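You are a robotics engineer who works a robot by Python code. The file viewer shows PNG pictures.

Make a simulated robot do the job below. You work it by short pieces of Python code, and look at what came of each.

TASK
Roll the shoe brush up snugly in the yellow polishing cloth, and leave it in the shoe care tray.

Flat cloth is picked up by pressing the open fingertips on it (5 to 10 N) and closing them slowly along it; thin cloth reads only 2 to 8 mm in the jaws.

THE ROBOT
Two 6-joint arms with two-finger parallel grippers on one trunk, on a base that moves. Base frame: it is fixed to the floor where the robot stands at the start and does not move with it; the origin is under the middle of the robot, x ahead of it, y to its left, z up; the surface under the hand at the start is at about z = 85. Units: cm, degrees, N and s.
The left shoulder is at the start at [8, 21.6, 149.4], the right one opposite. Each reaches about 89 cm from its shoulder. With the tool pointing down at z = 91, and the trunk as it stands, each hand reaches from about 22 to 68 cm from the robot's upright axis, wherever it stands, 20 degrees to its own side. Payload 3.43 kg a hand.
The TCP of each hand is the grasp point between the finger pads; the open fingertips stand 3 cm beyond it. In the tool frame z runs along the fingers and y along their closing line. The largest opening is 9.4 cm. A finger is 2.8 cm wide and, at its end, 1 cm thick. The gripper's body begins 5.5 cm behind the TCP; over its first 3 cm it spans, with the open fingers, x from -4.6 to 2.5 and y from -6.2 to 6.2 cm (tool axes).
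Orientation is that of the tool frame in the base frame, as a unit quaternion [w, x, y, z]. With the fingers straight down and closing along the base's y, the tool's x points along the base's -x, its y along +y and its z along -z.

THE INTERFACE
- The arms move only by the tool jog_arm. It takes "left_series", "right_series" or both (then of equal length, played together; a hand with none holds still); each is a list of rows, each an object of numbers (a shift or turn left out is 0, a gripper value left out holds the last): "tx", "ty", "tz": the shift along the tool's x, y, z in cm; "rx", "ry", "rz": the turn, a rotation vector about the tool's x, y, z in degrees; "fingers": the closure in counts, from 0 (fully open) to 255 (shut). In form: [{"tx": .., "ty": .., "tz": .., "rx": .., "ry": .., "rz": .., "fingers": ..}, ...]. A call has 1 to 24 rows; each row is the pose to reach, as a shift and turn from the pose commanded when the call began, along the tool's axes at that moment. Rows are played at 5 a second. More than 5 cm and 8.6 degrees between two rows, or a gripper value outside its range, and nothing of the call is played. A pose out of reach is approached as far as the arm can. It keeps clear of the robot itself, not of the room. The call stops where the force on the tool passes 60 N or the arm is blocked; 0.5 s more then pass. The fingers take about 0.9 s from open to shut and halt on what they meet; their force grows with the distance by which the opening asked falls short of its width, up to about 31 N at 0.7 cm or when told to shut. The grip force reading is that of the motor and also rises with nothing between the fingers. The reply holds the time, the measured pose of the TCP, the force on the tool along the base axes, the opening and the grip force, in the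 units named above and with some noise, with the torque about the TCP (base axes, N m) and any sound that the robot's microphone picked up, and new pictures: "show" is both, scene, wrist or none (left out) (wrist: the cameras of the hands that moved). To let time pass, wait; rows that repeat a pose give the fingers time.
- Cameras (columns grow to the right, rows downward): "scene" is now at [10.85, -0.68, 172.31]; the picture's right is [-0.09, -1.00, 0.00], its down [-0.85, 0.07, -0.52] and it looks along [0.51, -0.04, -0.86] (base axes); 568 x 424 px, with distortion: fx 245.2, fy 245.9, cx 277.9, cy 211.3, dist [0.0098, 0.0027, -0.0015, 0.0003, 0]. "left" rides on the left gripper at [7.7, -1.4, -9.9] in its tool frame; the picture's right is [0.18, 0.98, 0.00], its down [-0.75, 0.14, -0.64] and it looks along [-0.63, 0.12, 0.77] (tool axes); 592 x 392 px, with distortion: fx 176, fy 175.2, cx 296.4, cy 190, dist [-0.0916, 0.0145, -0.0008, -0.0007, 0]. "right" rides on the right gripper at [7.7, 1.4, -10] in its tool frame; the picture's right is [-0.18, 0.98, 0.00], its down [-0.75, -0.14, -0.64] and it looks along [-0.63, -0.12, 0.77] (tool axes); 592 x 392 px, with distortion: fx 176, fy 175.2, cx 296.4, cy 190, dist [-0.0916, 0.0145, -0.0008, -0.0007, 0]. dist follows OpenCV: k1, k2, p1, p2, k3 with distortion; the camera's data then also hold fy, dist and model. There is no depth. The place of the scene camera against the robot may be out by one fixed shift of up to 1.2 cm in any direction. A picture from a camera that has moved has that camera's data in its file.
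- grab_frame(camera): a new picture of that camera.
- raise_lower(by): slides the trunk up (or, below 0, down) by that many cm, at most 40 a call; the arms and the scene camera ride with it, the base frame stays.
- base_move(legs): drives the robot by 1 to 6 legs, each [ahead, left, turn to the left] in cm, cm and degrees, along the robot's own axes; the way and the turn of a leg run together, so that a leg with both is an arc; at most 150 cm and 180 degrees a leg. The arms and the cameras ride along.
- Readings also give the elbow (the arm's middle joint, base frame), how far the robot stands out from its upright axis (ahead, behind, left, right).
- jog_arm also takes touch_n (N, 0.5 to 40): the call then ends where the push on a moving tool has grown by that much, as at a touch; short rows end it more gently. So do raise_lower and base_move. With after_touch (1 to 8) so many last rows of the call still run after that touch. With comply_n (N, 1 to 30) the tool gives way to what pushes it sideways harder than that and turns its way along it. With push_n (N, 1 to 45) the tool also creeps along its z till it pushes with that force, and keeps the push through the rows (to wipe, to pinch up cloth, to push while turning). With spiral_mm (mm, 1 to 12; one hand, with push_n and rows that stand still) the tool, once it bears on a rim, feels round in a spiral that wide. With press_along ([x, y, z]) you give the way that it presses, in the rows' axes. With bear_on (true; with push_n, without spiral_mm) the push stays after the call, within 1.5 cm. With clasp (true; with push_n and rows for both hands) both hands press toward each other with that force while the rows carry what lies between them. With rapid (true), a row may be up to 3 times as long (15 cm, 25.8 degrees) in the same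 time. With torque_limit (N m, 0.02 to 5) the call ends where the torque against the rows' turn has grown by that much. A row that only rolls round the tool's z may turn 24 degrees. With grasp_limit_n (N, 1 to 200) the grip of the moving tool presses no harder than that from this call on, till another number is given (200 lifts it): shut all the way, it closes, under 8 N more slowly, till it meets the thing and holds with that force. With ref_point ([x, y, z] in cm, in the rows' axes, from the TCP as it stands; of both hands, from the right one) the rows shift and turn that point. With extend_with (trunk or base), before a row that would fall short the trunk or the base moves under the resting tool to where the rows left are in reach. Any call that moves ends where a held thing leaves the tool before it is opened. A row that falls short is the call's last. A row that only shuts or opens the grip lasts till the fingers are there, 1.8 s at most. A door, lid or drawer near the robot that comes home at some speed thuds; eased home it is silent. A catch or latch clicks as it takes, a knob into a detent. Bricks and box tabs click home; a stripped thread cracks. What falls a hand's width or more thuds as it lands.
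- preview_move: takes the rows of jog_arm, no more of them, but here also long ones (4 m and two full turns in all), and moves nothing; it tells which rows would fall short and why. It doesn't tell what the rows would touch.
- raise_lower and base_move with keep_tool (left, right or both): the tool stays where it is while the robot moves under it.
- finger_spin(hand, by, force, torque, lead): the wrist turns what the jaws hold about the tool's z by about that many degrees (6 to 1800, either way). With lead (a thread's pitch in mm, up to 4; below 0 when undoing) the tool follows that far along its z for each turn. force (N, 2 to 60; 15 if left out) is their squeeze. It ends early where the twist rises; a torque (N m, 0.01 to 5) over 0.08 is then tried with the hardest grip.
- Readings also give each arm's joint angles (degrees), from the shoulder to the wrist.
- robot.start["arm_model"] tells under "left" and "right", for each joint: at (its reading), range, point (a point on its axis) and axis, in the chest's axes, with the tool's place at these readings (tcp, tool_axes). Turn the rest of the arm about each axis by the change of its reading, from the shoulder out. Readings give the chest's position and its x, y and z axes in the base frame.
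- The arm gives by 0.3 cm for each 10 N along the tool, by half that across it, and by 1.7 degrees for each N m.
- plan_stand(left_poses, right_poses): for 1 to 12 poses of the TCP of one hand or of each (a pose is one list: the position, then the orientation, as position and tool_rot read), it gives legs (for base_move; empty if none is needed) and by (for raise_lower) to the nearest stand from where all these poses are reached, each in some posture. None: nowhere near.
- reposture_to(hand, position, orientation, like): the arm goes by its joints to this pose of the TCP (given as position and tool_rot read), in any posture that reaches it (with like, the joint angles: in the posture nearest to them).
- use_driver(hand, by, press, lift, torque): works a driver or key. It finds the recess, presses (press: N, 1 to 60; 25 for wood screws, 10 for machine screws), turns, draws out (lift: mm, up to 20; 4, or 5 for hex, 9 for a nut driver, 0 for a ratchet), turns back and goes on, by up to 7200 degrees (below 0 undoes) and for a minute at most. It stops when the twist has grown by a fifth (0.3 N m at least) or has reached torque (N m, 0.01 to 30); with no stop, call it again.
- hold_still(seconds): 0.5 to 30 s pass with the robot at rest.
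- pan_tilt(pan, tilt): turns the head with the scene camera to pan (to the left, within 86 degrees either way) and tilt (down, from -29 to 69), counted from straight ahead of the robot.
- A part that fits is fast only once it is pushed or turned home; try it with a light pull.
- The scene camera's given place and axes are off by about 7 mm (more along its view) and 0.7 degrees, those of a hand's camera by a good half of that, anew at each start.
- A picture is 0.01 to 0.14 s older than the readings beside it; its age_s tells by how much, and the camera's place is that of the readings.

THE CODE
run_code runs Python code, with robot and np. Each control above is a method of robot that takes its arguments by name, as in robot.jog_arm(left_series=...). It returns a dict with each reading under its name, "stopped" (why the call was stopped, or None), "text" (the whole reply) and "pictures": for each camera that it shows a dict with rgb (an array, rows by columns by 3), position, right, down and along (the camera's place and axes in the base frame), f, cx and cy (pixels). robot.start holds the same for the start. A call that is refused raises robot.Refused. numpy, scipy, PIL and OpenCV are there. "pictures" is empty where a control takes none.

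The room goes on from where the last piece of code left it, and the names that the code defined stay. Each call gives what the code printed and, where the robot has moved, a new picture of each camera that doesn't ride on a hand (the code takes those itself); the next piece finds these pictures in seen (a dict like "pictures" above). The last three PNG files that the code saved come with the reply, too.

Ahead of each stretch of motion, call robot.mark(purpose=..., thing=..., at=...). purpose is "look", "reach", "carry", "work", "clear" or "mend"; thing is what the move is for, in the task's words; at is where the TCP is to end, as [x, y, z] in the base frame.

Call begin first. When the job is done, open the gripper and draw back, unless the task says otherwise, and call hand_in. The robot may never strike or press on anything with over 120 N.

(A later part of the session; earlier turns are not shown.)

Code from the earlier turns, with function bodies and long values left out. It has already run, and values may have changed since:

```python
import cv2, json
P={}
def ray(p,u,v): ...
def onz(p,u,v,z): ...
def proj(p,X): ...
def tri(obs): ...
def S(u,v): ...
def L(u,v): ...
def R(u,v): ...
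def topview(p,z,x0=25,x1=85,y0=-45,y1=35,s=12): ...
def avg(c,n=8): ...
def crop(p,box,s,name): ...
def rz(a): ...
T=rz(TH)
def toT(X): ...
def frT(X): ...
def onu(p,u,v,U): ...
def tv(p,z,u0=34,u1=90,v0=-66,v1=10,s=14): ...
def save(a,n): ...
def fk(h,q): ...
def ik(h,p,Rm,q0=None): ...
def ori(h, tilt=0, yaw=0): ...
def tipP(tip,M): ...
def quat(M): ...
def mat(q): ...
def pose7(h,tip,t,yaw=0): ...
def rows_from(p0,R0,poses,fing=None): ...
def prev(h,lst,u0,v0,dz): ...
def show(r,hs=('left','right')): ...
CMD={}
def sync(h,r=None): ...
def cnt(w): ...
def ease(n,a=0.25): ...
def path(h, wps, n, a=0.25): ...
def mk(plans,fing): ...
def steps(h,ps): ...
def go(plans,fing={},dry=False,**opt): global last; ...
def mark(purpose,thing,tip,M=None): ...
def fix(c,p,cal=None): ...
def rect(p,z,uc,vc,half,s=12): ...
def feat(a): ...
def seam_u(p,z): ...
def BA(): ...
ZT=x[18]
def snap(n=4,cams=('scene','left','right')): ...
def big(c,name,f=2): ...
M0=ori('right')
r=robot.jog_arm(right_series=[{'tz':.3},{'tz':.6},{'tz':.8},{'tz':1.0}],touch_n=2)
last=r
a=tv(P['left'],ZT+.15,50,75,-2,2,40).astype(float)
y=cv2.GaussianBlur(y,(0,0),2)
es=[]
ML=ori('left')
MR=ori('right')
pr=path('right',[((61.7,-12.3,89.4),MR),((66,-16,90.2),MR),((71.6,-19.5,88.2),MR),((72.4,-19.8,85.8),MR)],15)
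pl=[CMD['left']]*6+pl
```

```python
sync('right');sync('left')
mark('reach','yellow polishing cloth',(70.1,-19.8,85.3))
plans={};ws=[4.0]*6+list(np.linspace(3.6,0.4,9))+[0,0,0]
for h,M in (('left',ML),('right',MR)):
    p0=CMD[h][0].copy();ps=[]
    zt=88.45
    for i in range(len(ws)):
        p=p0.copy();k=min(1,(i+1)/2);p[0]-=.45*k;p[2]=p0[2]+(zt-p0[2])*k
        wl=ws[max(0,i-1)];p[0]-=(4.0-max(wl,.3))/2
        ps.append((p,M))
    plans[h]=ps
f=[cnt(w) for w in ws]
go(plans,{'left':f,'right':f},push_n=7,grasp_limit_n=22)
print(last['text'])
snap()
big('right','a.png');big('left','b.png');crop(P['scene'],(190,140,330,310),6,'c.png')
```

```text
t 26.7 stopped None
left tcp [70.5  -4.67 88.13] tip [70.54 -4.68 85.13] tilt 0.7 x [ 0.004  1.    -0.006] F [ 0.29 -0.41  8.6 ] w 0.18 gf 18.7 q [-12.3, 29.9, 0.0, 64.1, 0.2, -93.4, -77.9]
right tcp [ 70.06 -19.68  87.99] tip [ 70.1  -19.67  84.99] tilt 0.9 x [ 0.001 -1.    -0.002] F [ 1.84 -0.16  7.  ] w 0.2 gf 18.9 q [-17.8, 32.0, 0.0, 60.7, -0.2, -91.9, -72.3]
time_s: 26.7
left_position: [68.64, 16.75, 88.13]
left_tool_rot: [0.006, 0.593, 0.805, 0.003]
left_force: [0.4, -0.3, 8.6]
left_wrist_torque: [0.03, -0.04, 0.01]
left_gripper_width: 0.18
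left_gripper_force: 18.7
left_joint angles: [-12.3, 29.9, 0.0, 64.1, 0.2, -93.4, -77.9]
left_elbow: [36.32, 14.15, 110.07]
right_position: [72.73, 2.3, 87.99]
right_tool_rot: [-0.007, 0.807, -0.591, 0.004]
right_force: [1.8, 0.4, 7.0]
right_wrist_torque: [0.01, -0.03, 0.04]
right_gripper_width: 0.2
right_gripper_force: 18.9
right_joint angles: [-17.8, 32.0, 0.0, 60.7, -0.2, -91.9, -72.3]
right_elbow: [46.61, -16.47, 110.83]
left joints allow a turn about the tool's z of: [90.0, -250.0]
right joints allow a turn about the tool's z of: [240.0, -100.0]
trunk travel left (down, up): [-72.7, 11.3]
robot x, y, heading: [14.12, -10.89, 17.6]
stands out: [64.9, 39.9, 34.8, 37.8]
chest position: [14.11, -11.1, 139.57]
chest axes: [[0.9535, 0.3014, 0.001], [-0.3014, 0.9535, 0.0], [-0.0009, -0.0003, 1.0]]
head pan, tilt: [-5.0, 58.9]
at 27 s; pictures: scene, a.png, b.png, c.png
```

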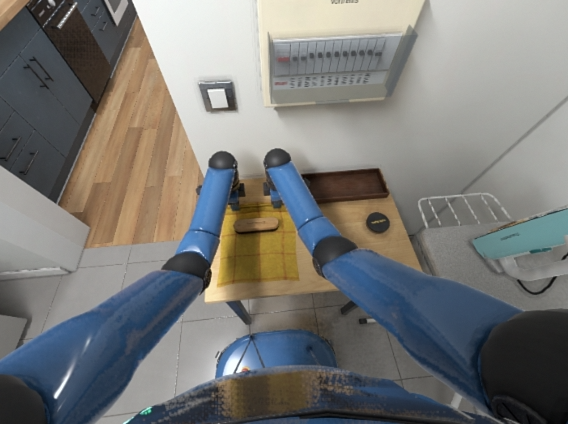

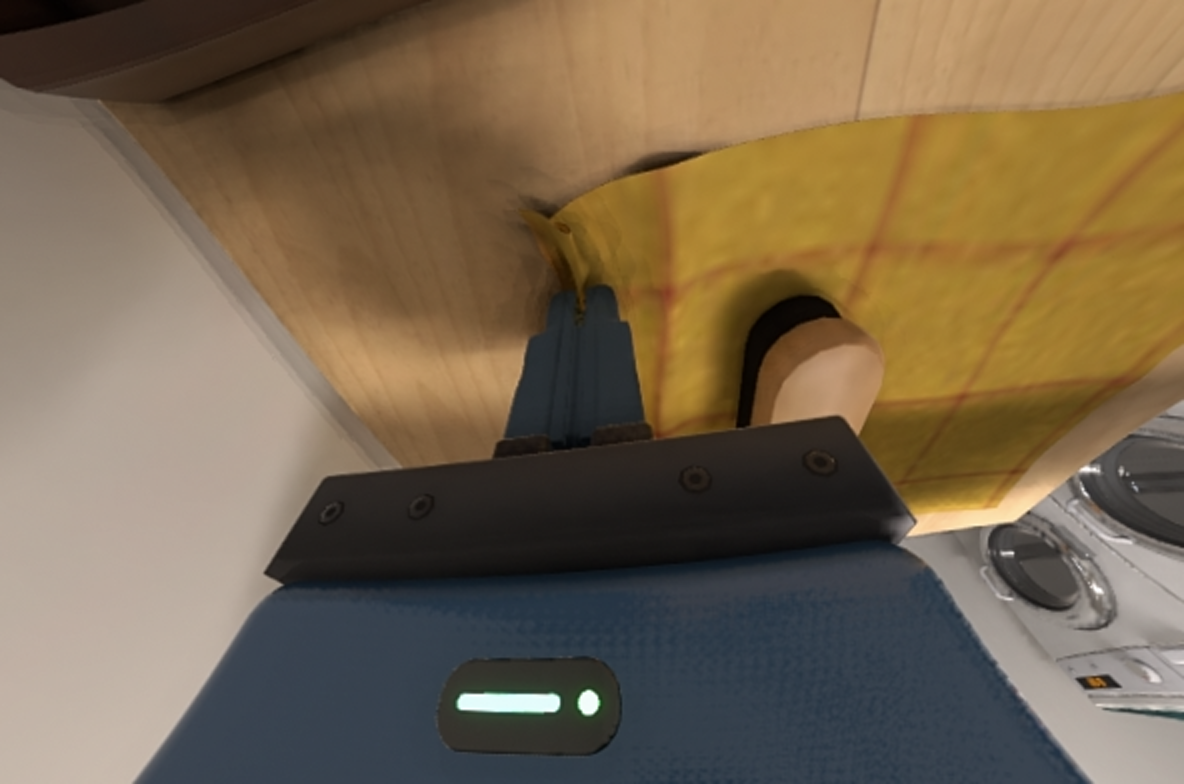

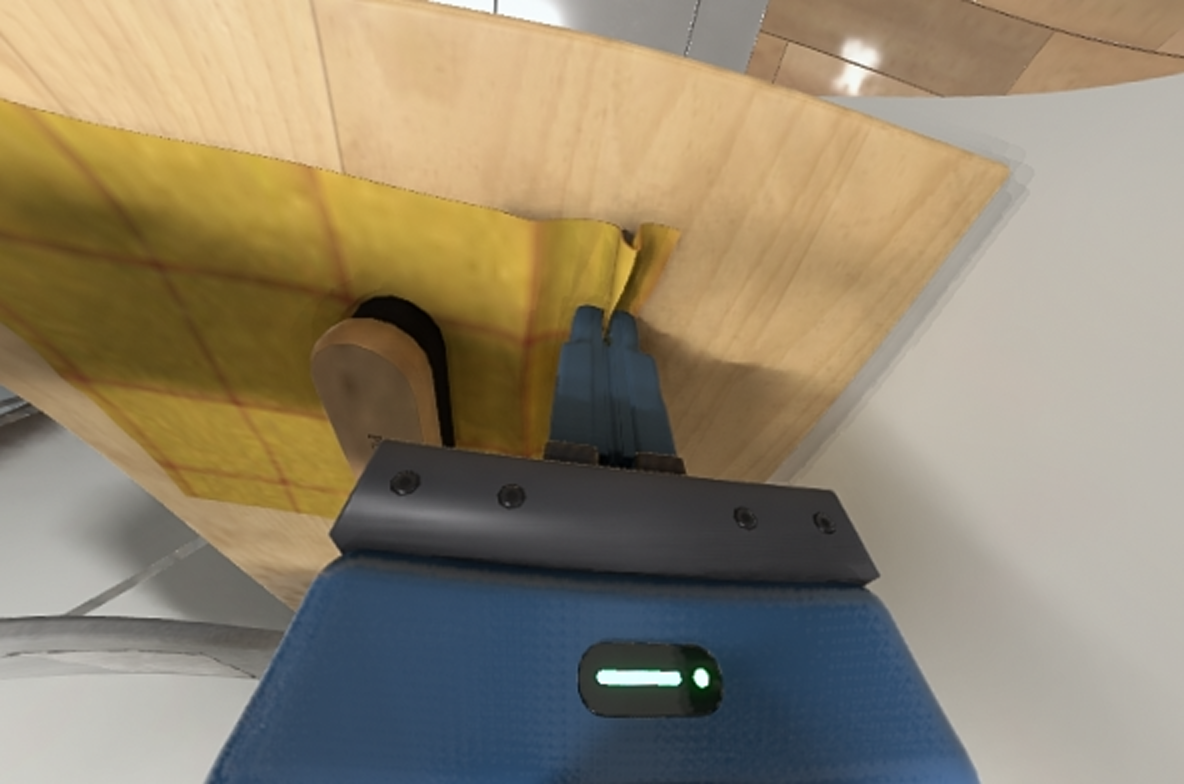

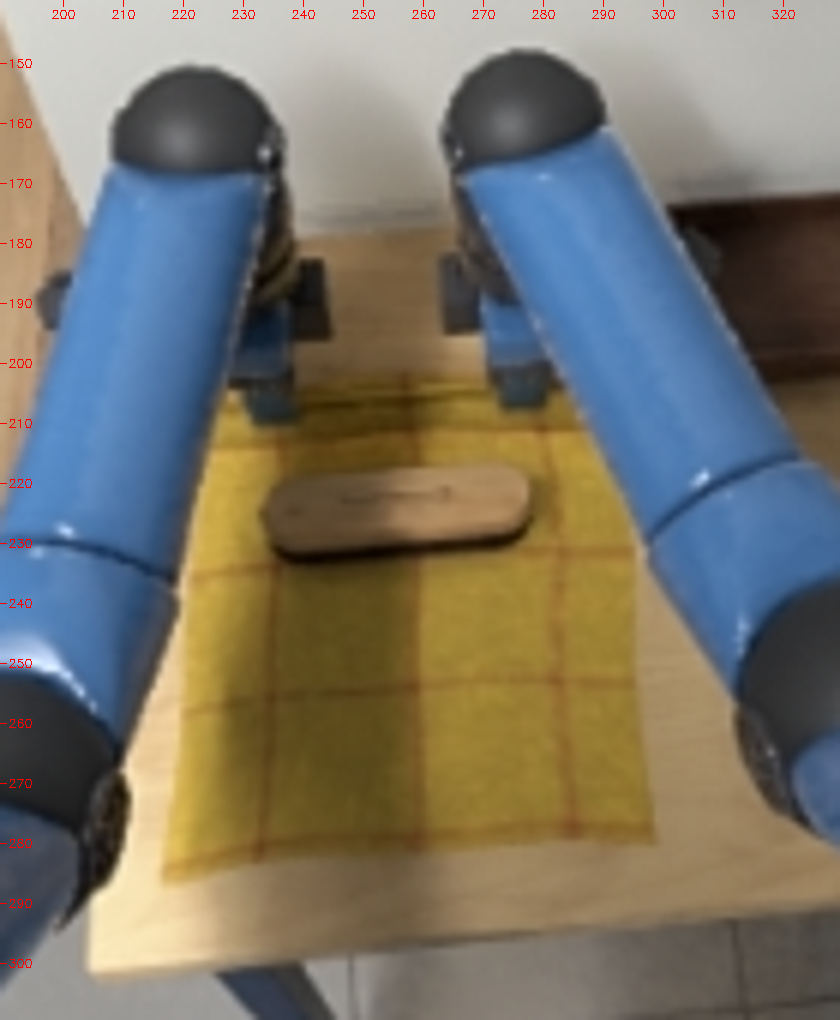

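```python
sync('right');sync('left')
for h in CMD: CMD[h]=(CMD[h][0]-np.array([0,0,.2]),CMD[h][1])   # the arm gives 0.2 cm under the 7 N push
mark('work','yellow polishing cloth',(60.5,-19.6,89.5),ori('right',55))
plans={}
for h,v,d in (('left',-4.7,0),('right',-19.65,-.3)):
    w=[((69.9+d,v,86.8),5),((68.7+d,v,88.8+d*.5),16),((66.5+d*.5,v,90.6+d),30),((63.6,v,91.4+d),42),((61.5-d*.7,v,90.7+d*.7),51),((60.35-d,v,89.5),55)]
    plans[h]=path(h,[(t,ori(h,a)) for t,a in w],18)
print({h:steps(h,plans[h]) for h in plans})
go(plans)
snap()
big('right','a.png');big('left','b.png');crop(P['scene'],(190,170,330,310),6,'c.png')
```

```text
{'left': (np.float64(1.15), np.float64(3.82)), 'right': (np.float64(1.1), np.float64(3.8))}
t 30.8 stopped None
left tcp [57.79 -4.76 91.22] tip [60.24 -4.76 89.48] tilt 54.5 x [-0.002  1.    -0.005] F [-0.11  0.98  0.4 ] w 0.18 gf 18.7 q [-26.8, -16.0, 0.0, 111.5, -29.4, -48.0, -52.8]
right tcp [ 58.36 -19.75  91.28] tip [ 60.8  -19.77  89.54] tilt 54.4 x [-0.006 -1.     0.001] F [0.06 0.19 0.1 ] w 0.2 gf 18.6 q [-35.7, -11.1, 0.0, 107.6, -36.3, -53.9, -43.7]
at 31 s; pictures: scene, a.png, b.png, c.png
```

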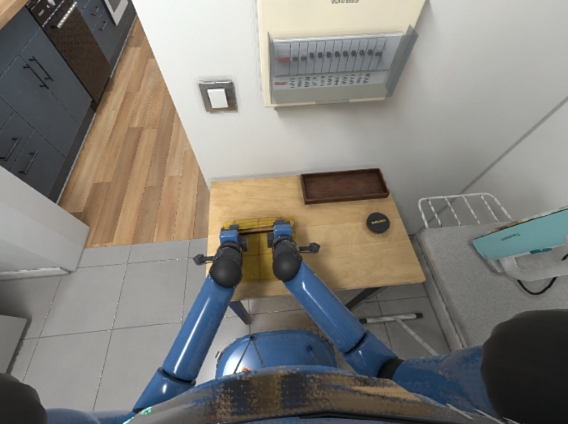

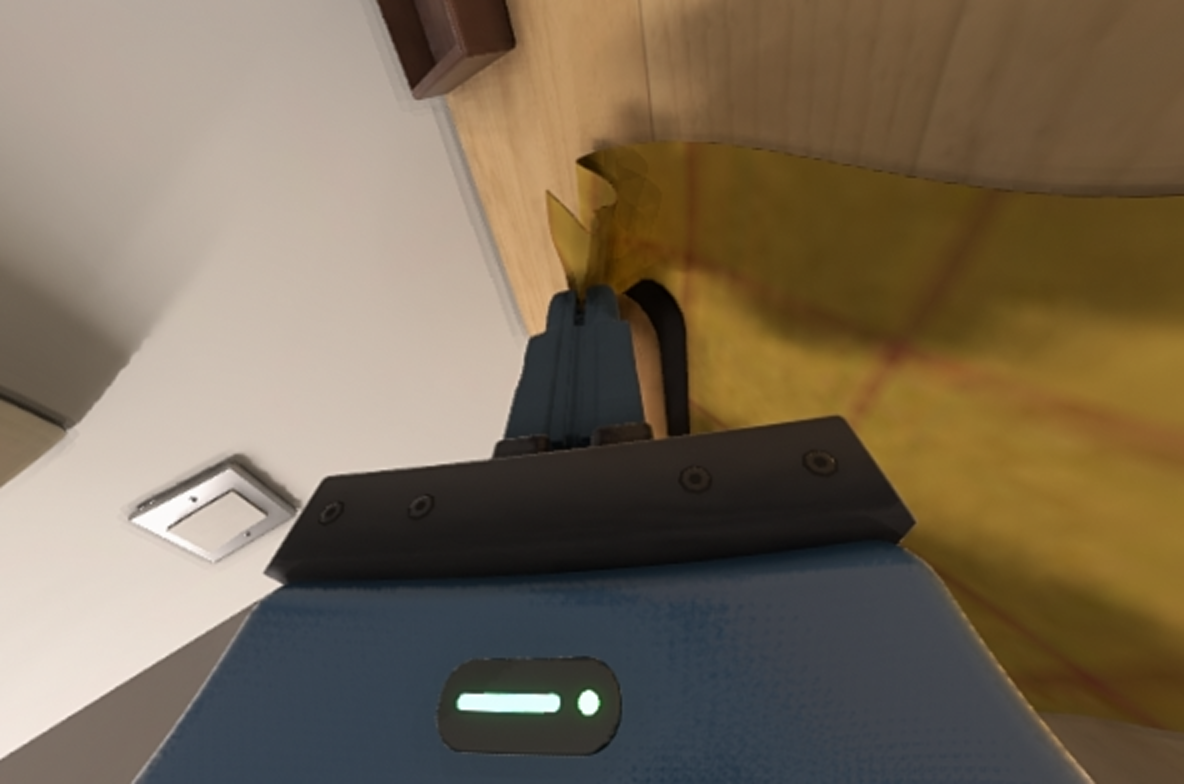

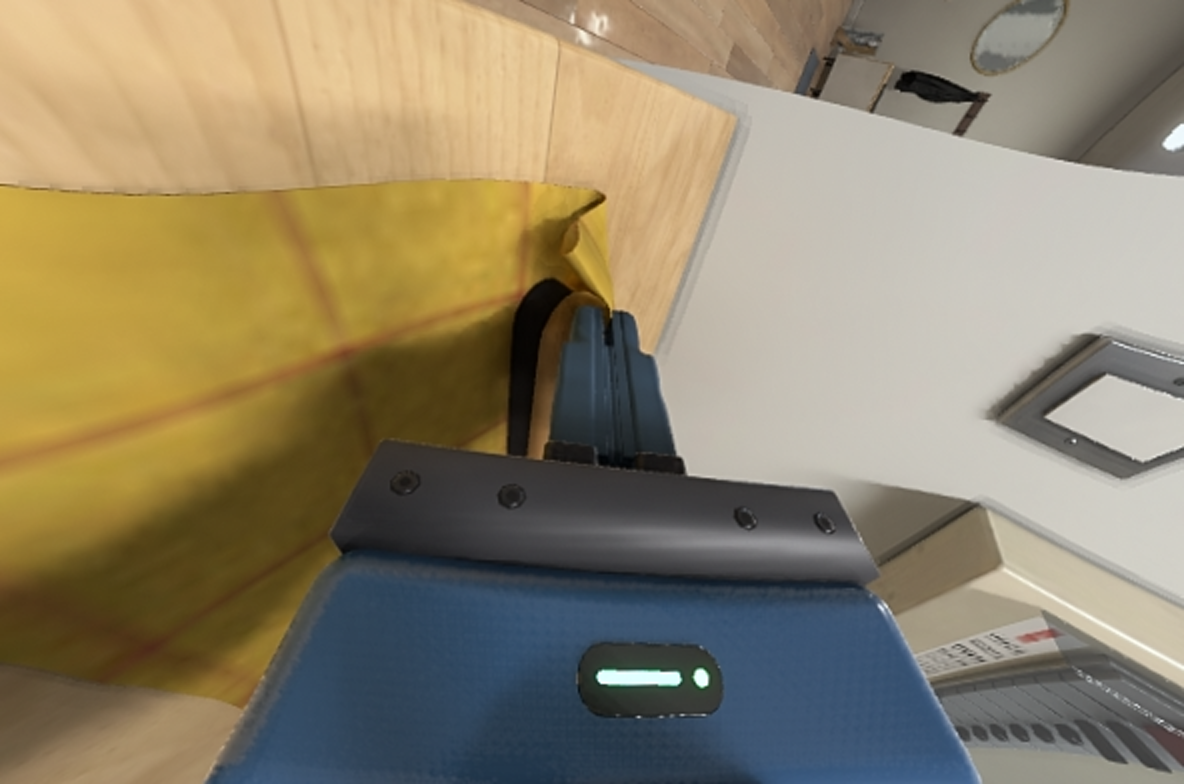

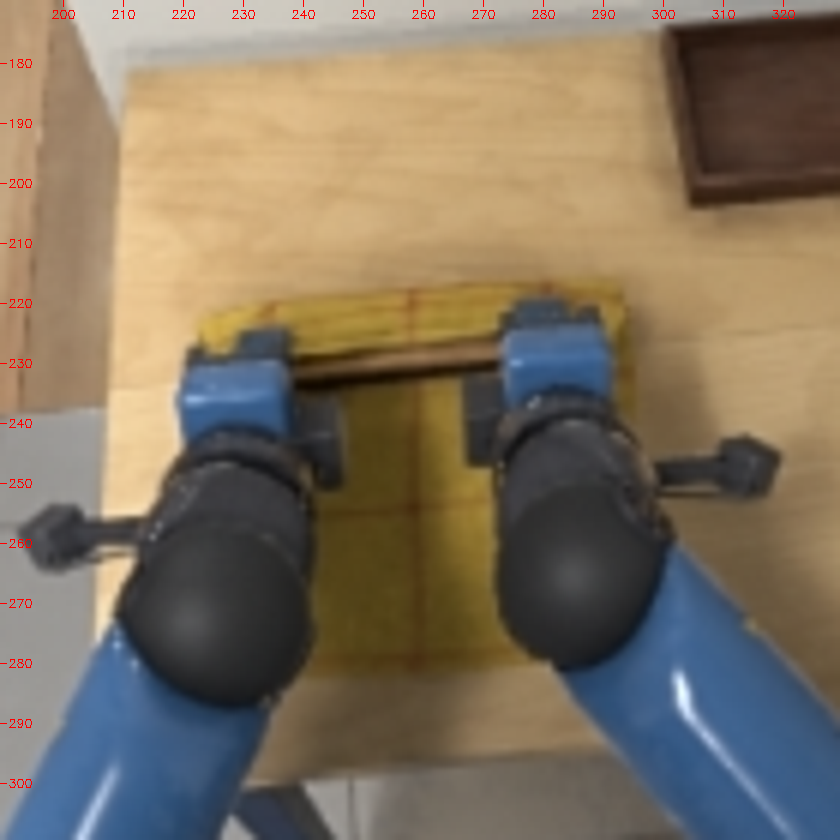

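```python
crop(P['right'],(240,50,370,200),7,'a.png');crop(P['left'],(230,70,340,200),7,'b.png')
save(np.vstack([np.hstack([tv(P[c],z,52,70,-28,4,18) for c in ('scene','left','right')]) for z in (85.15,88.5)]),'c.png')
```

```text
at 31 s; pictures: a.png, b.png, c.png
```

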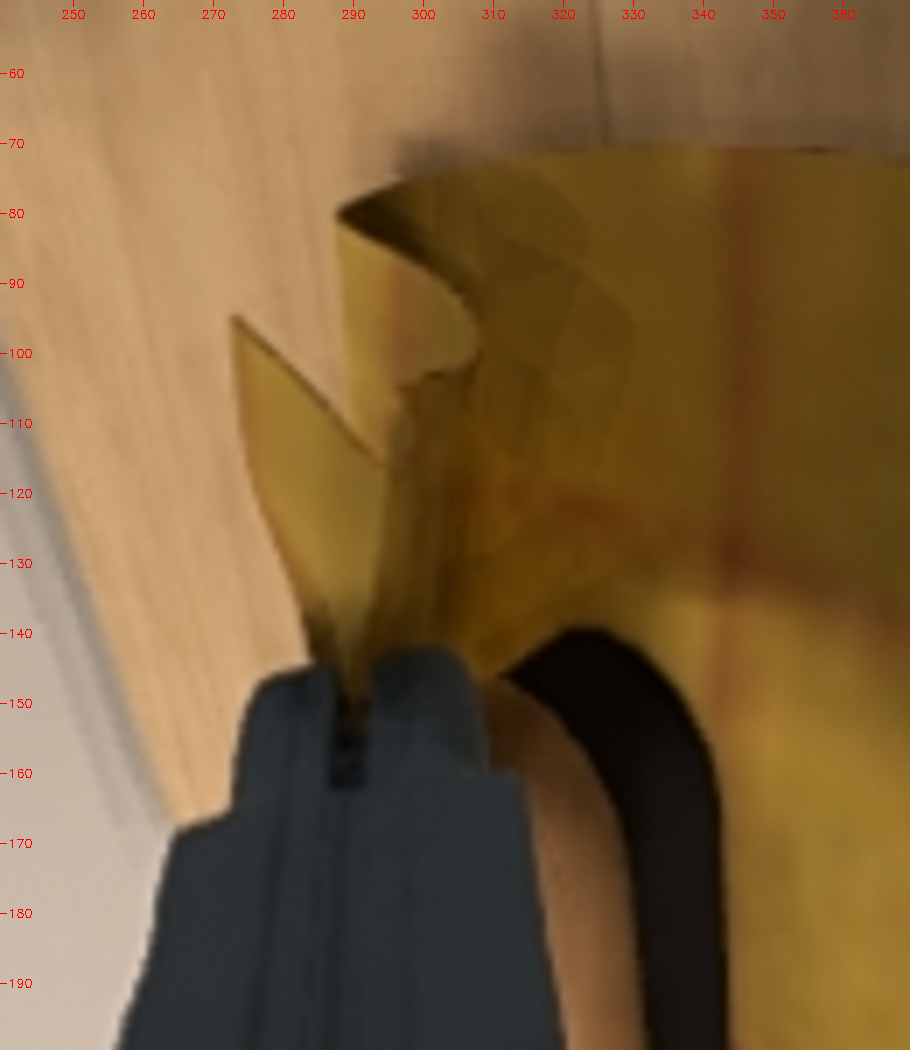

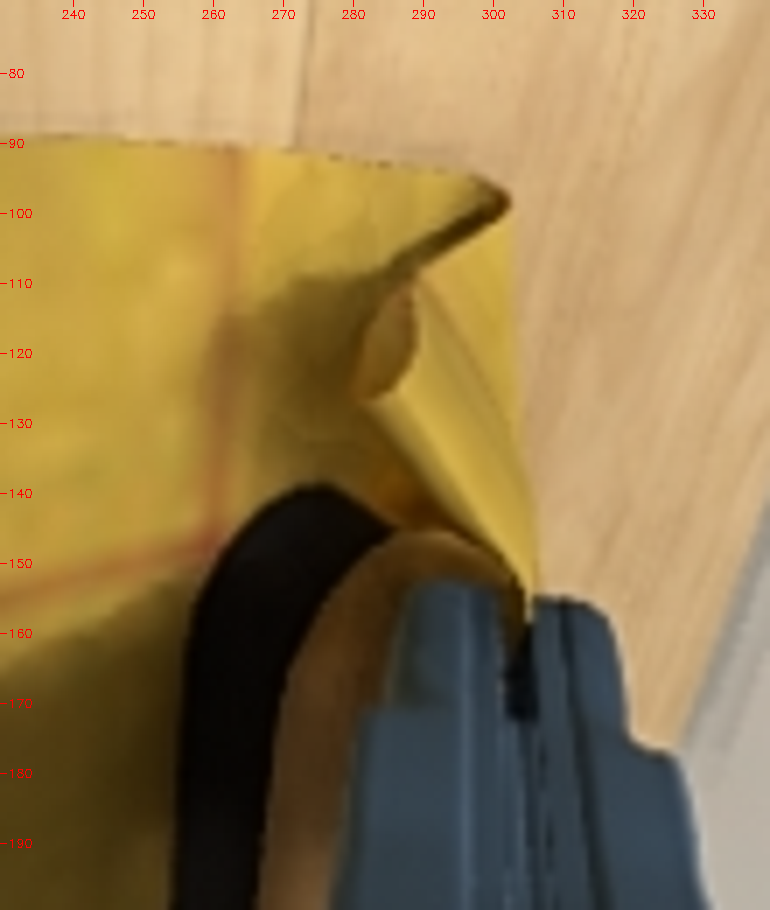

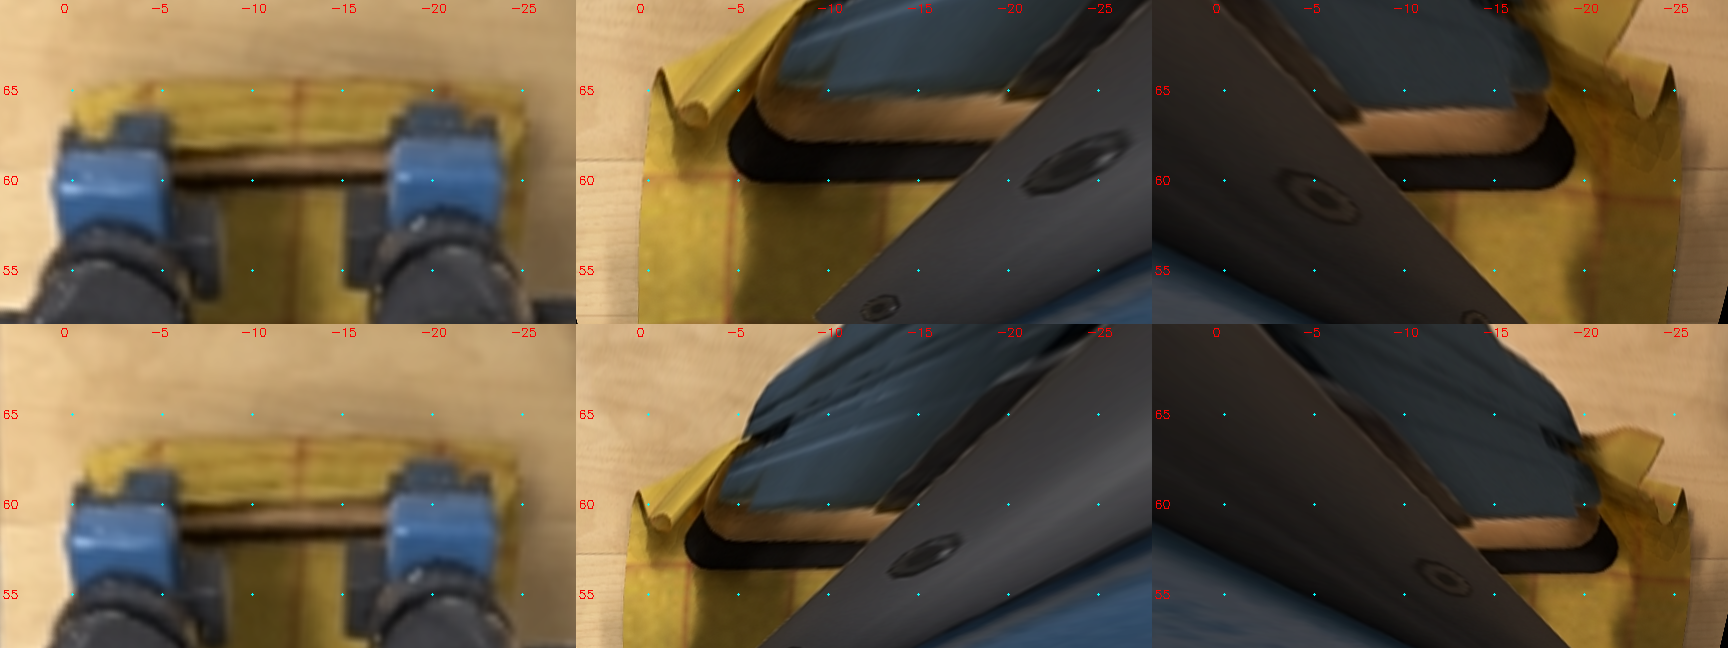

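```python
def ydir(t): return np.array([np.cos(np.radians(t)),0,np.sin(np.radians(t))])   # from the near finger to the far finger
def bynear(h,c,v,t,w):
    M=ori(h,t);tip=np.array([c[0],v,c[1]])+ydir(t)*w/2
    return (tip-3*M[:,2],M)
sync('right');sync('left')
mark('work','yellow polishing cloth',(59.9,-19.7,89.5),ori('right',35))
plans={}
ws=[.7,1.2,1.6,2.0,2.4,2.8,3.2,3.2,3.2]
for h,v,u0 in (('left',-4.76,60.2),('right',-19.75,60.75)):
    cs_=[(u0,89.42),(u0,89.42),(u0-.2,89.42),(u0*.5+58.6*.5+.3,89.42),(59.3,89.4),(58.95,89.25),(58.7,88.95),(58.6,88.7),(58.6,88.6)]
    ts=[54.5,54.5,53,50,46,42,38,35.5,35]
    wl=[.2]+ws[:-1]
    plans[h]=[bynear(h,c,v,t,w) for c,t,w in zip(cs_,ts,wl)]
f=[cnt(w) for w in ws]
go(plans,{'left':f,'right':f})
snap()
crop(P['right'],(220,40,400,230),5,'a.png');crop(P['left'],(200,50,380,240),5,'b.png');crop(P['scene'],(200,195,320,290),8,'c.png')
```

```text
t 33.2 stopped None
left tcp [58.21 -4.62 91.9 ] tip [59.93 -4.62 89.45] tilt 35.2 x [0.004 1.    0.003] F [-0.49  1.1   1.  ] w 3.2 gf 0.1 q [-22.4, -7.6, 0.0, 114.1, -13.3, -73.8, -68.0]
right tcp [ 58.02 -19.71  92.09] tip [ 59.74 -19.69  89.64] tilt 35.1 x [ 0.008 -1.    -0.001] F [ 0.14 -0.57 -0.3 ] w 3.26 gf 0.1 q [-30.6, -4.2, 0.0, 111.1, -17.3, -76.2, -60.2]
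at 33 s; pictures: scene, a.png, b.png, c.png
```

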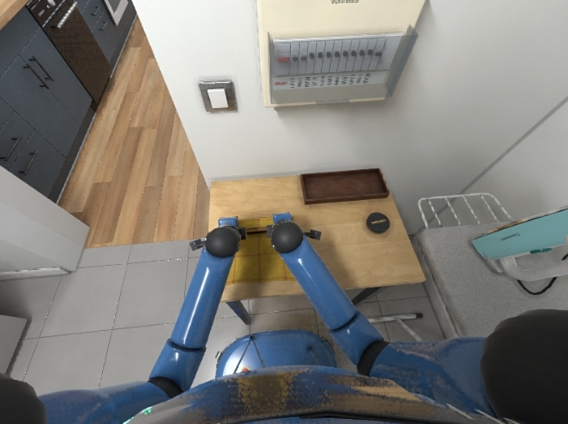

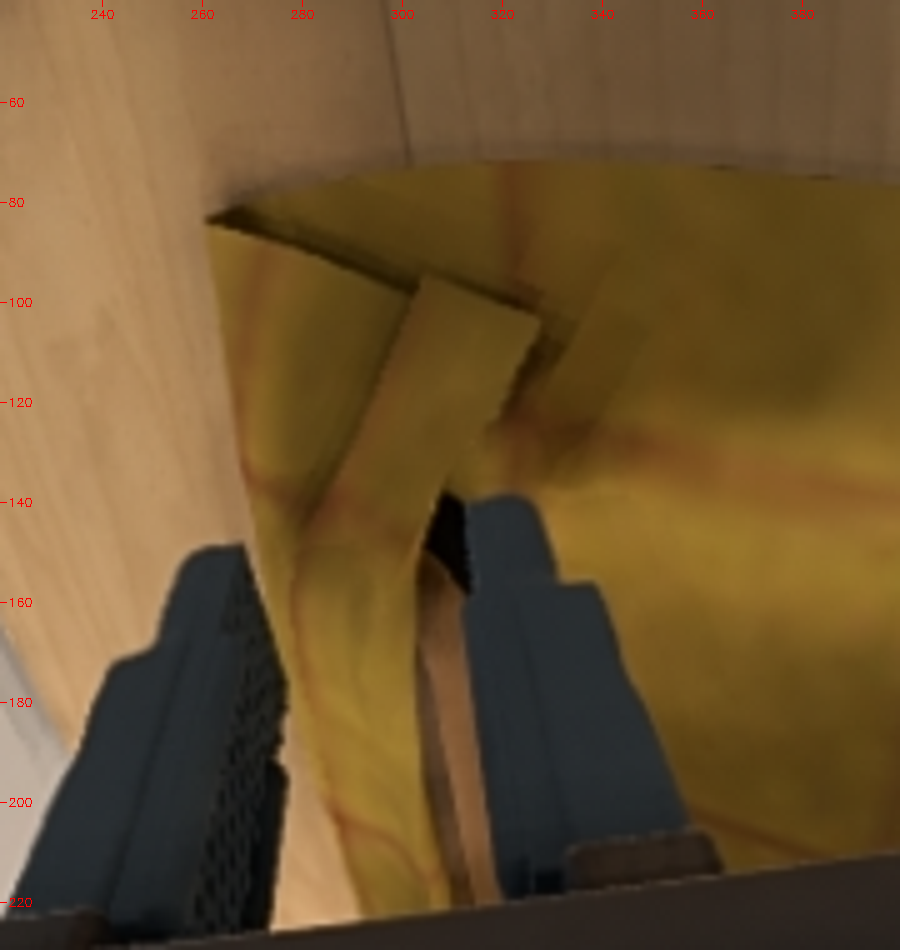

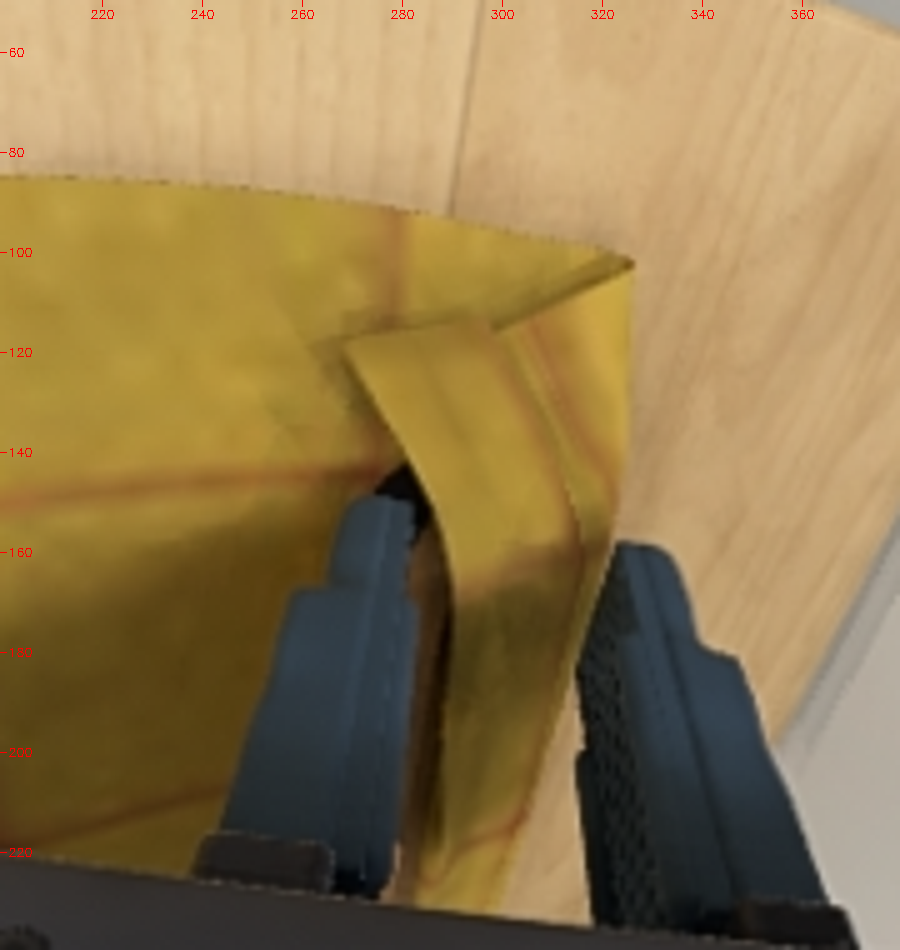

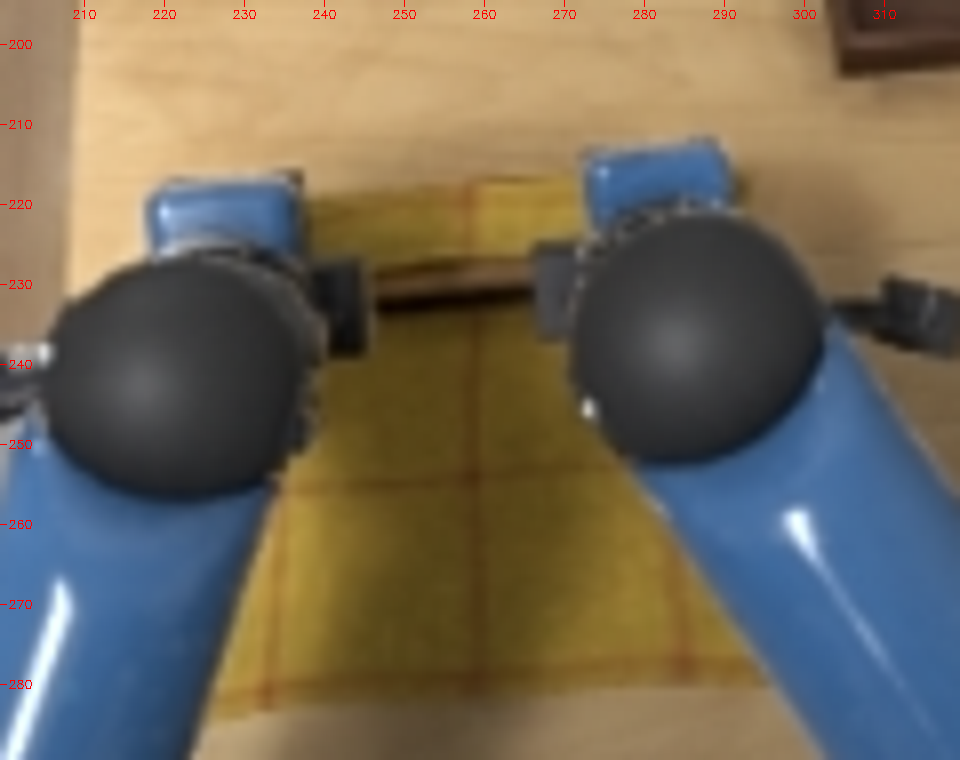

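```python
save(np.vstack([np.hstack([tv(P[c],z,56,68,-26,2,22) for c in ('scene','left','right')]) for z in (85.15,88.3,88.7,89.1)]),'c.png')
for n,o in dict(edge_mid=[(P['left'],289.5,217.5+0),(P['right'],287.5,204)],).items():
    pass
X,e=tri([(P['left'],304,213),(P['right'],288,204.5)]);print('free edge at mid line',toT(X),e)
X,e=tri([(P['left'],286,226),(P['right'],308,221)]);print('fold at mid line',toT(X),e)
```

```text
free edge at mid line [ 62.82 -12.31  89.16] [0.21, 0.21]
fold at mid line [ 59.46 -12.01  90.04] [0.24, 0.24]
at 33 s; pictures: c.png
```

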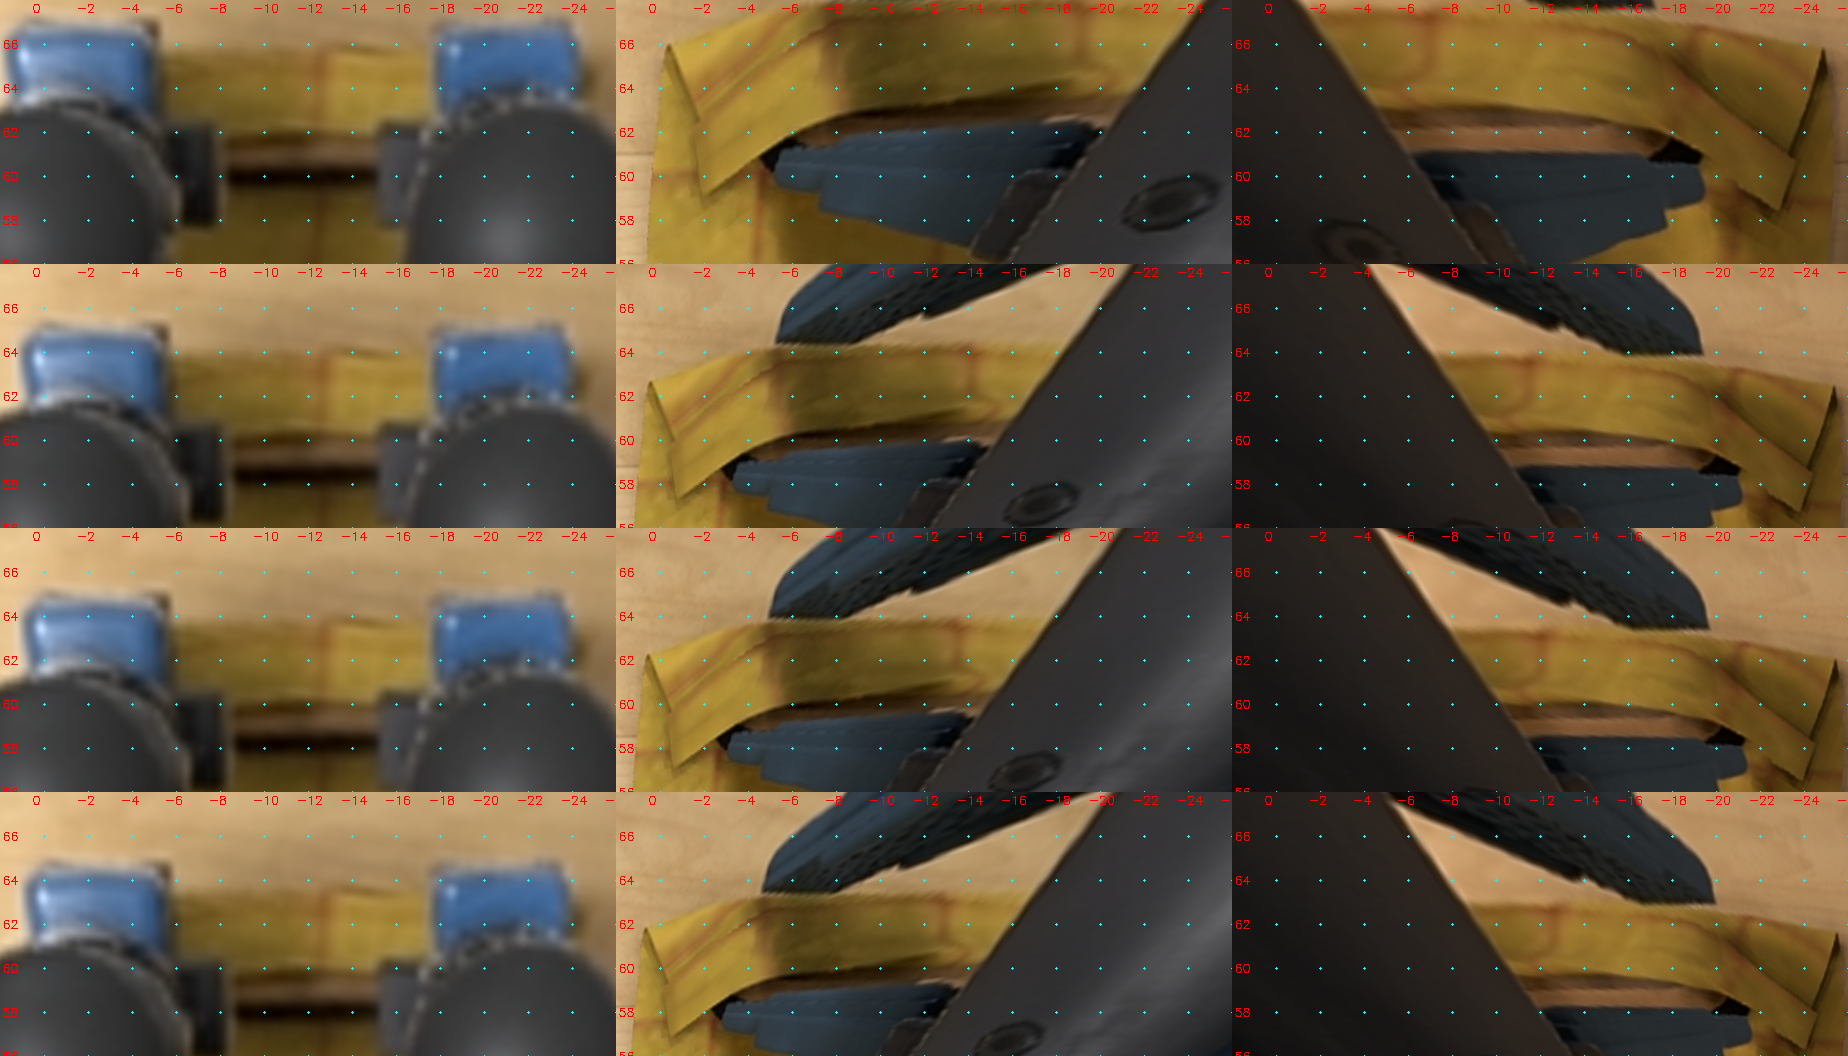

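```python
def byfar(h,c,v,t,w):
    M=ori(h,t);tip=np.array([c[0],v,c[1]])-ydir(t)*w/2
    return (tip-3*M[:,2],M)
def corners(h):
    p=T.T@np.array(last[h+'_position']);M=T.T@mat(last[h+'_tool_rot']);tip=p+3*M[:,2];w=last[h+'_gripper_width']
    y=M[:,1]*(1 if h=='left' else -1);t=np.degrees(np.arctan2(M[0,2],-M[2,2]))
    return (tip-y*w/2).round(2),(tip+y*w/2).round(2),round(t,1)
sync('right');sync('left')
print(corners('left'),corners('right'))
mark('work','yellow polishing cloth',(60,-18.1,88.4),ori('right',6))
n=7;s_=ease(n);plans={}
ws=list(3.2+3*np.minimum(1,ease(n)*1.2))
for h,v1 in (('left',-6.2),('right',-18.1)):
    cn,cf,t0=corners(h)
    plans[h]=[byfar(h,(cf[0]+(63.1-cf[0])*k,cf[2]+(89.5-cf[2])*k**2.5),cf[1]+(v1-cf[1])*k,t0+(6-t0)*k,3.2+3*k) for k in s_]
f=[cnt(w) for w in ws]
go(plans,{'left':f,'right':f})
print(corners('left'),corners('right'))
snap()
crop(P['right'],(180,40,400,230),4,'a.png');crop(P['left'],(200,50,420,240),4,'b.png')
```

```text
(array([58.63, -4.61, 88.53]), array([61.24, -4.62, 90.37]), np.float64(35.2)) (array([ 58.41, -19.7 ,  88.7 ]), array([ 61.08, -19.68,  90.57]), np.float64(35.1))
t 35.1 stopped None
left tcp [59.61 -6.19 92.2 ] tip [59.9  -6.18 89.21] tilt 5.5 x [-0.003  1.     0.004] F [ 0.46 -1.19 -0.6 ] w 6.45 gf 0.1 q [-18.5, 11.0, 0.0, 100.0, -2.0, -105.7, -72.0]
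right tcp [ 59.79 -18.18  92.12] tip [ 60.09 -18.18  89.14] tilt 5.8 x [-0.001 -1.    -0.   ] F [ 0.79  0.17 -0.5 ] w 6.46 gf 0.1 q [-24.8, 13.8, 0.0, 95.9, -2.5, -104.4, -65.8]
(array([56.69, -6.19, 88.9 ]), array([63.11, -6.17, 89.52]), np.float64(5.5)) (array([ 56.88, -18.18,  88.81]), array([ 63.31, -18.18,  89.46]), np.float64(5.8))
at 35 s; pictures: scene, a.png, b.png
```

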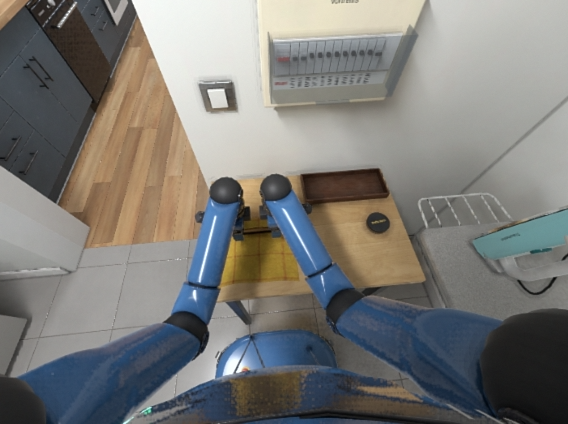

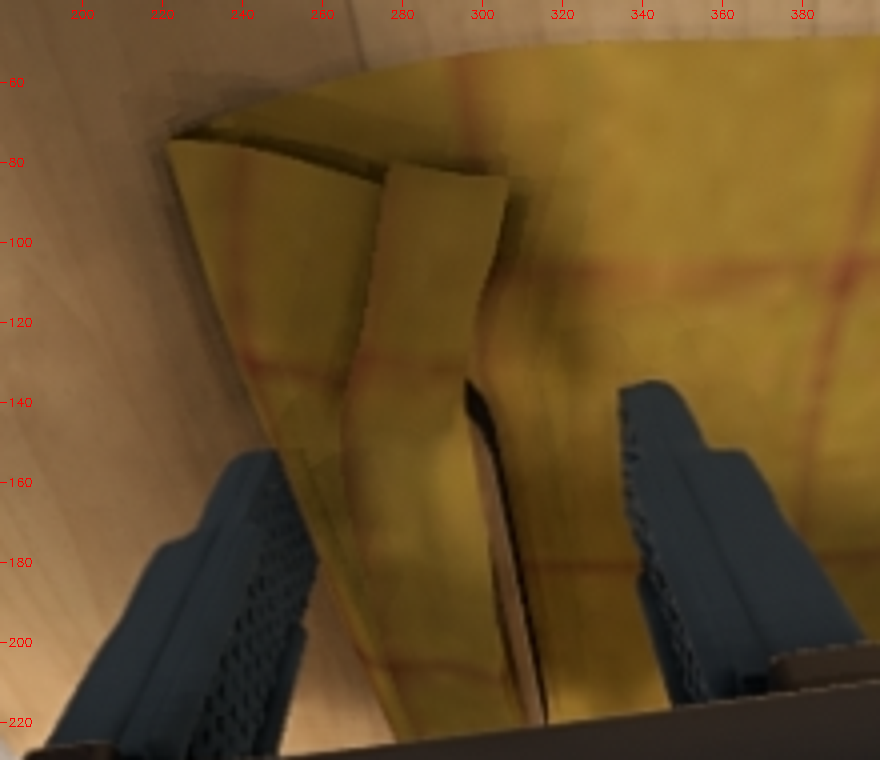

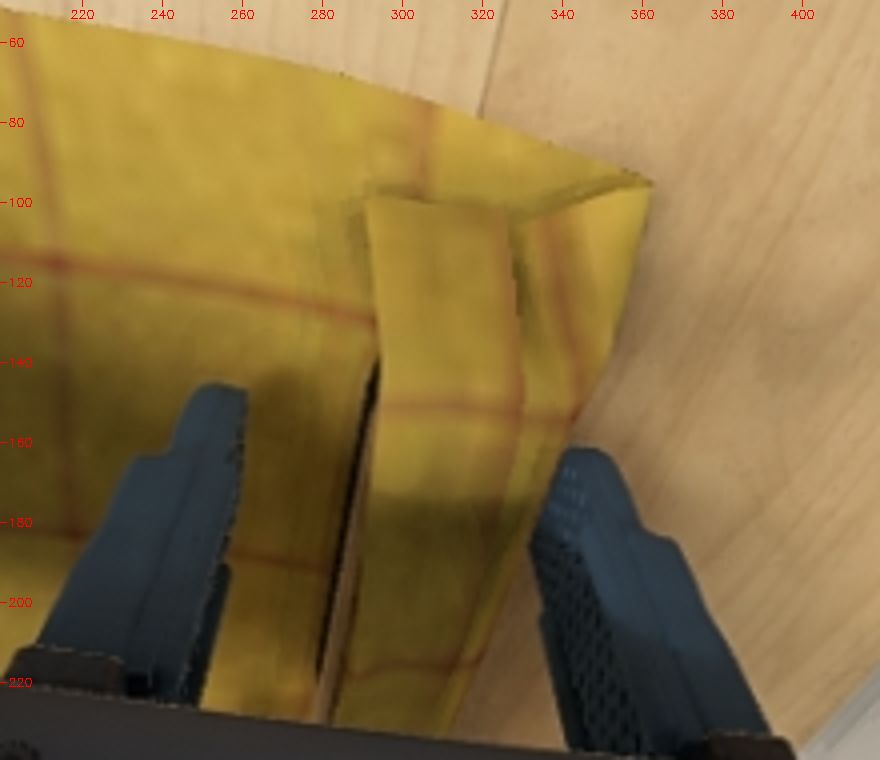

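```python
sync('right');sync('left')
plans={}
for h,du in (('left',-.35),('right',-.6)):
    p,M=CMD[h];cn,cf,t0=corners(h)
    plans[h]=[(p+np.array([du*min(1,(i+1)/2),0,z-cf[2]]),M) for i,z in enumerate([89.25,89.0,88.8,88.6,88.45,88.3])]
go(plans,touch_n=1.2)
print(corners('left'),corners('right'))
snap()
crop(P['right'],(180,40,400,230),4,'a.png');crop(P['left'],(200,50,420,240),4,'b.png')
```

```text
t 36.6 stopped stopped in row 5 (left hand): the force on the tool changed by as much as was asked; the commanded pose now lies on the row's line, as far along as the tool got
left tcp [59.32 -6.28 91.54] tip [59.61 -6.27 88.55] tilt 5.7 x [-0.002  1.     0.003] F [-0.23  0.28  1.6 ] w 6.17 gf 0.0 q [-18.6, 10.1, 0.0, 99.8, -2.0, -104.4, -71.8]
right tcp [ 59.18 -18.05  91.3 ] tip [ 59.49 -18.05  88.32] tilt 6.0 x [-0.001 -1.     0.   ] F [0.85 0.05 2.4 ] w 6.17 gf 0.1 q [-25.2, 12.7, 0.0, 96.1, -2.6, -103.4, -65.3]
(array([56.55, -6.27, 88.25]), array([62.68, -6.26, 88.86]), np.float64(5.7)) (array([ 56.43, -18.05,  87.99]), array([ 62.56, -18.06,  88.64]), np.float64(6.0))
at 37 s; pictures: scene, a.png, b.png
```

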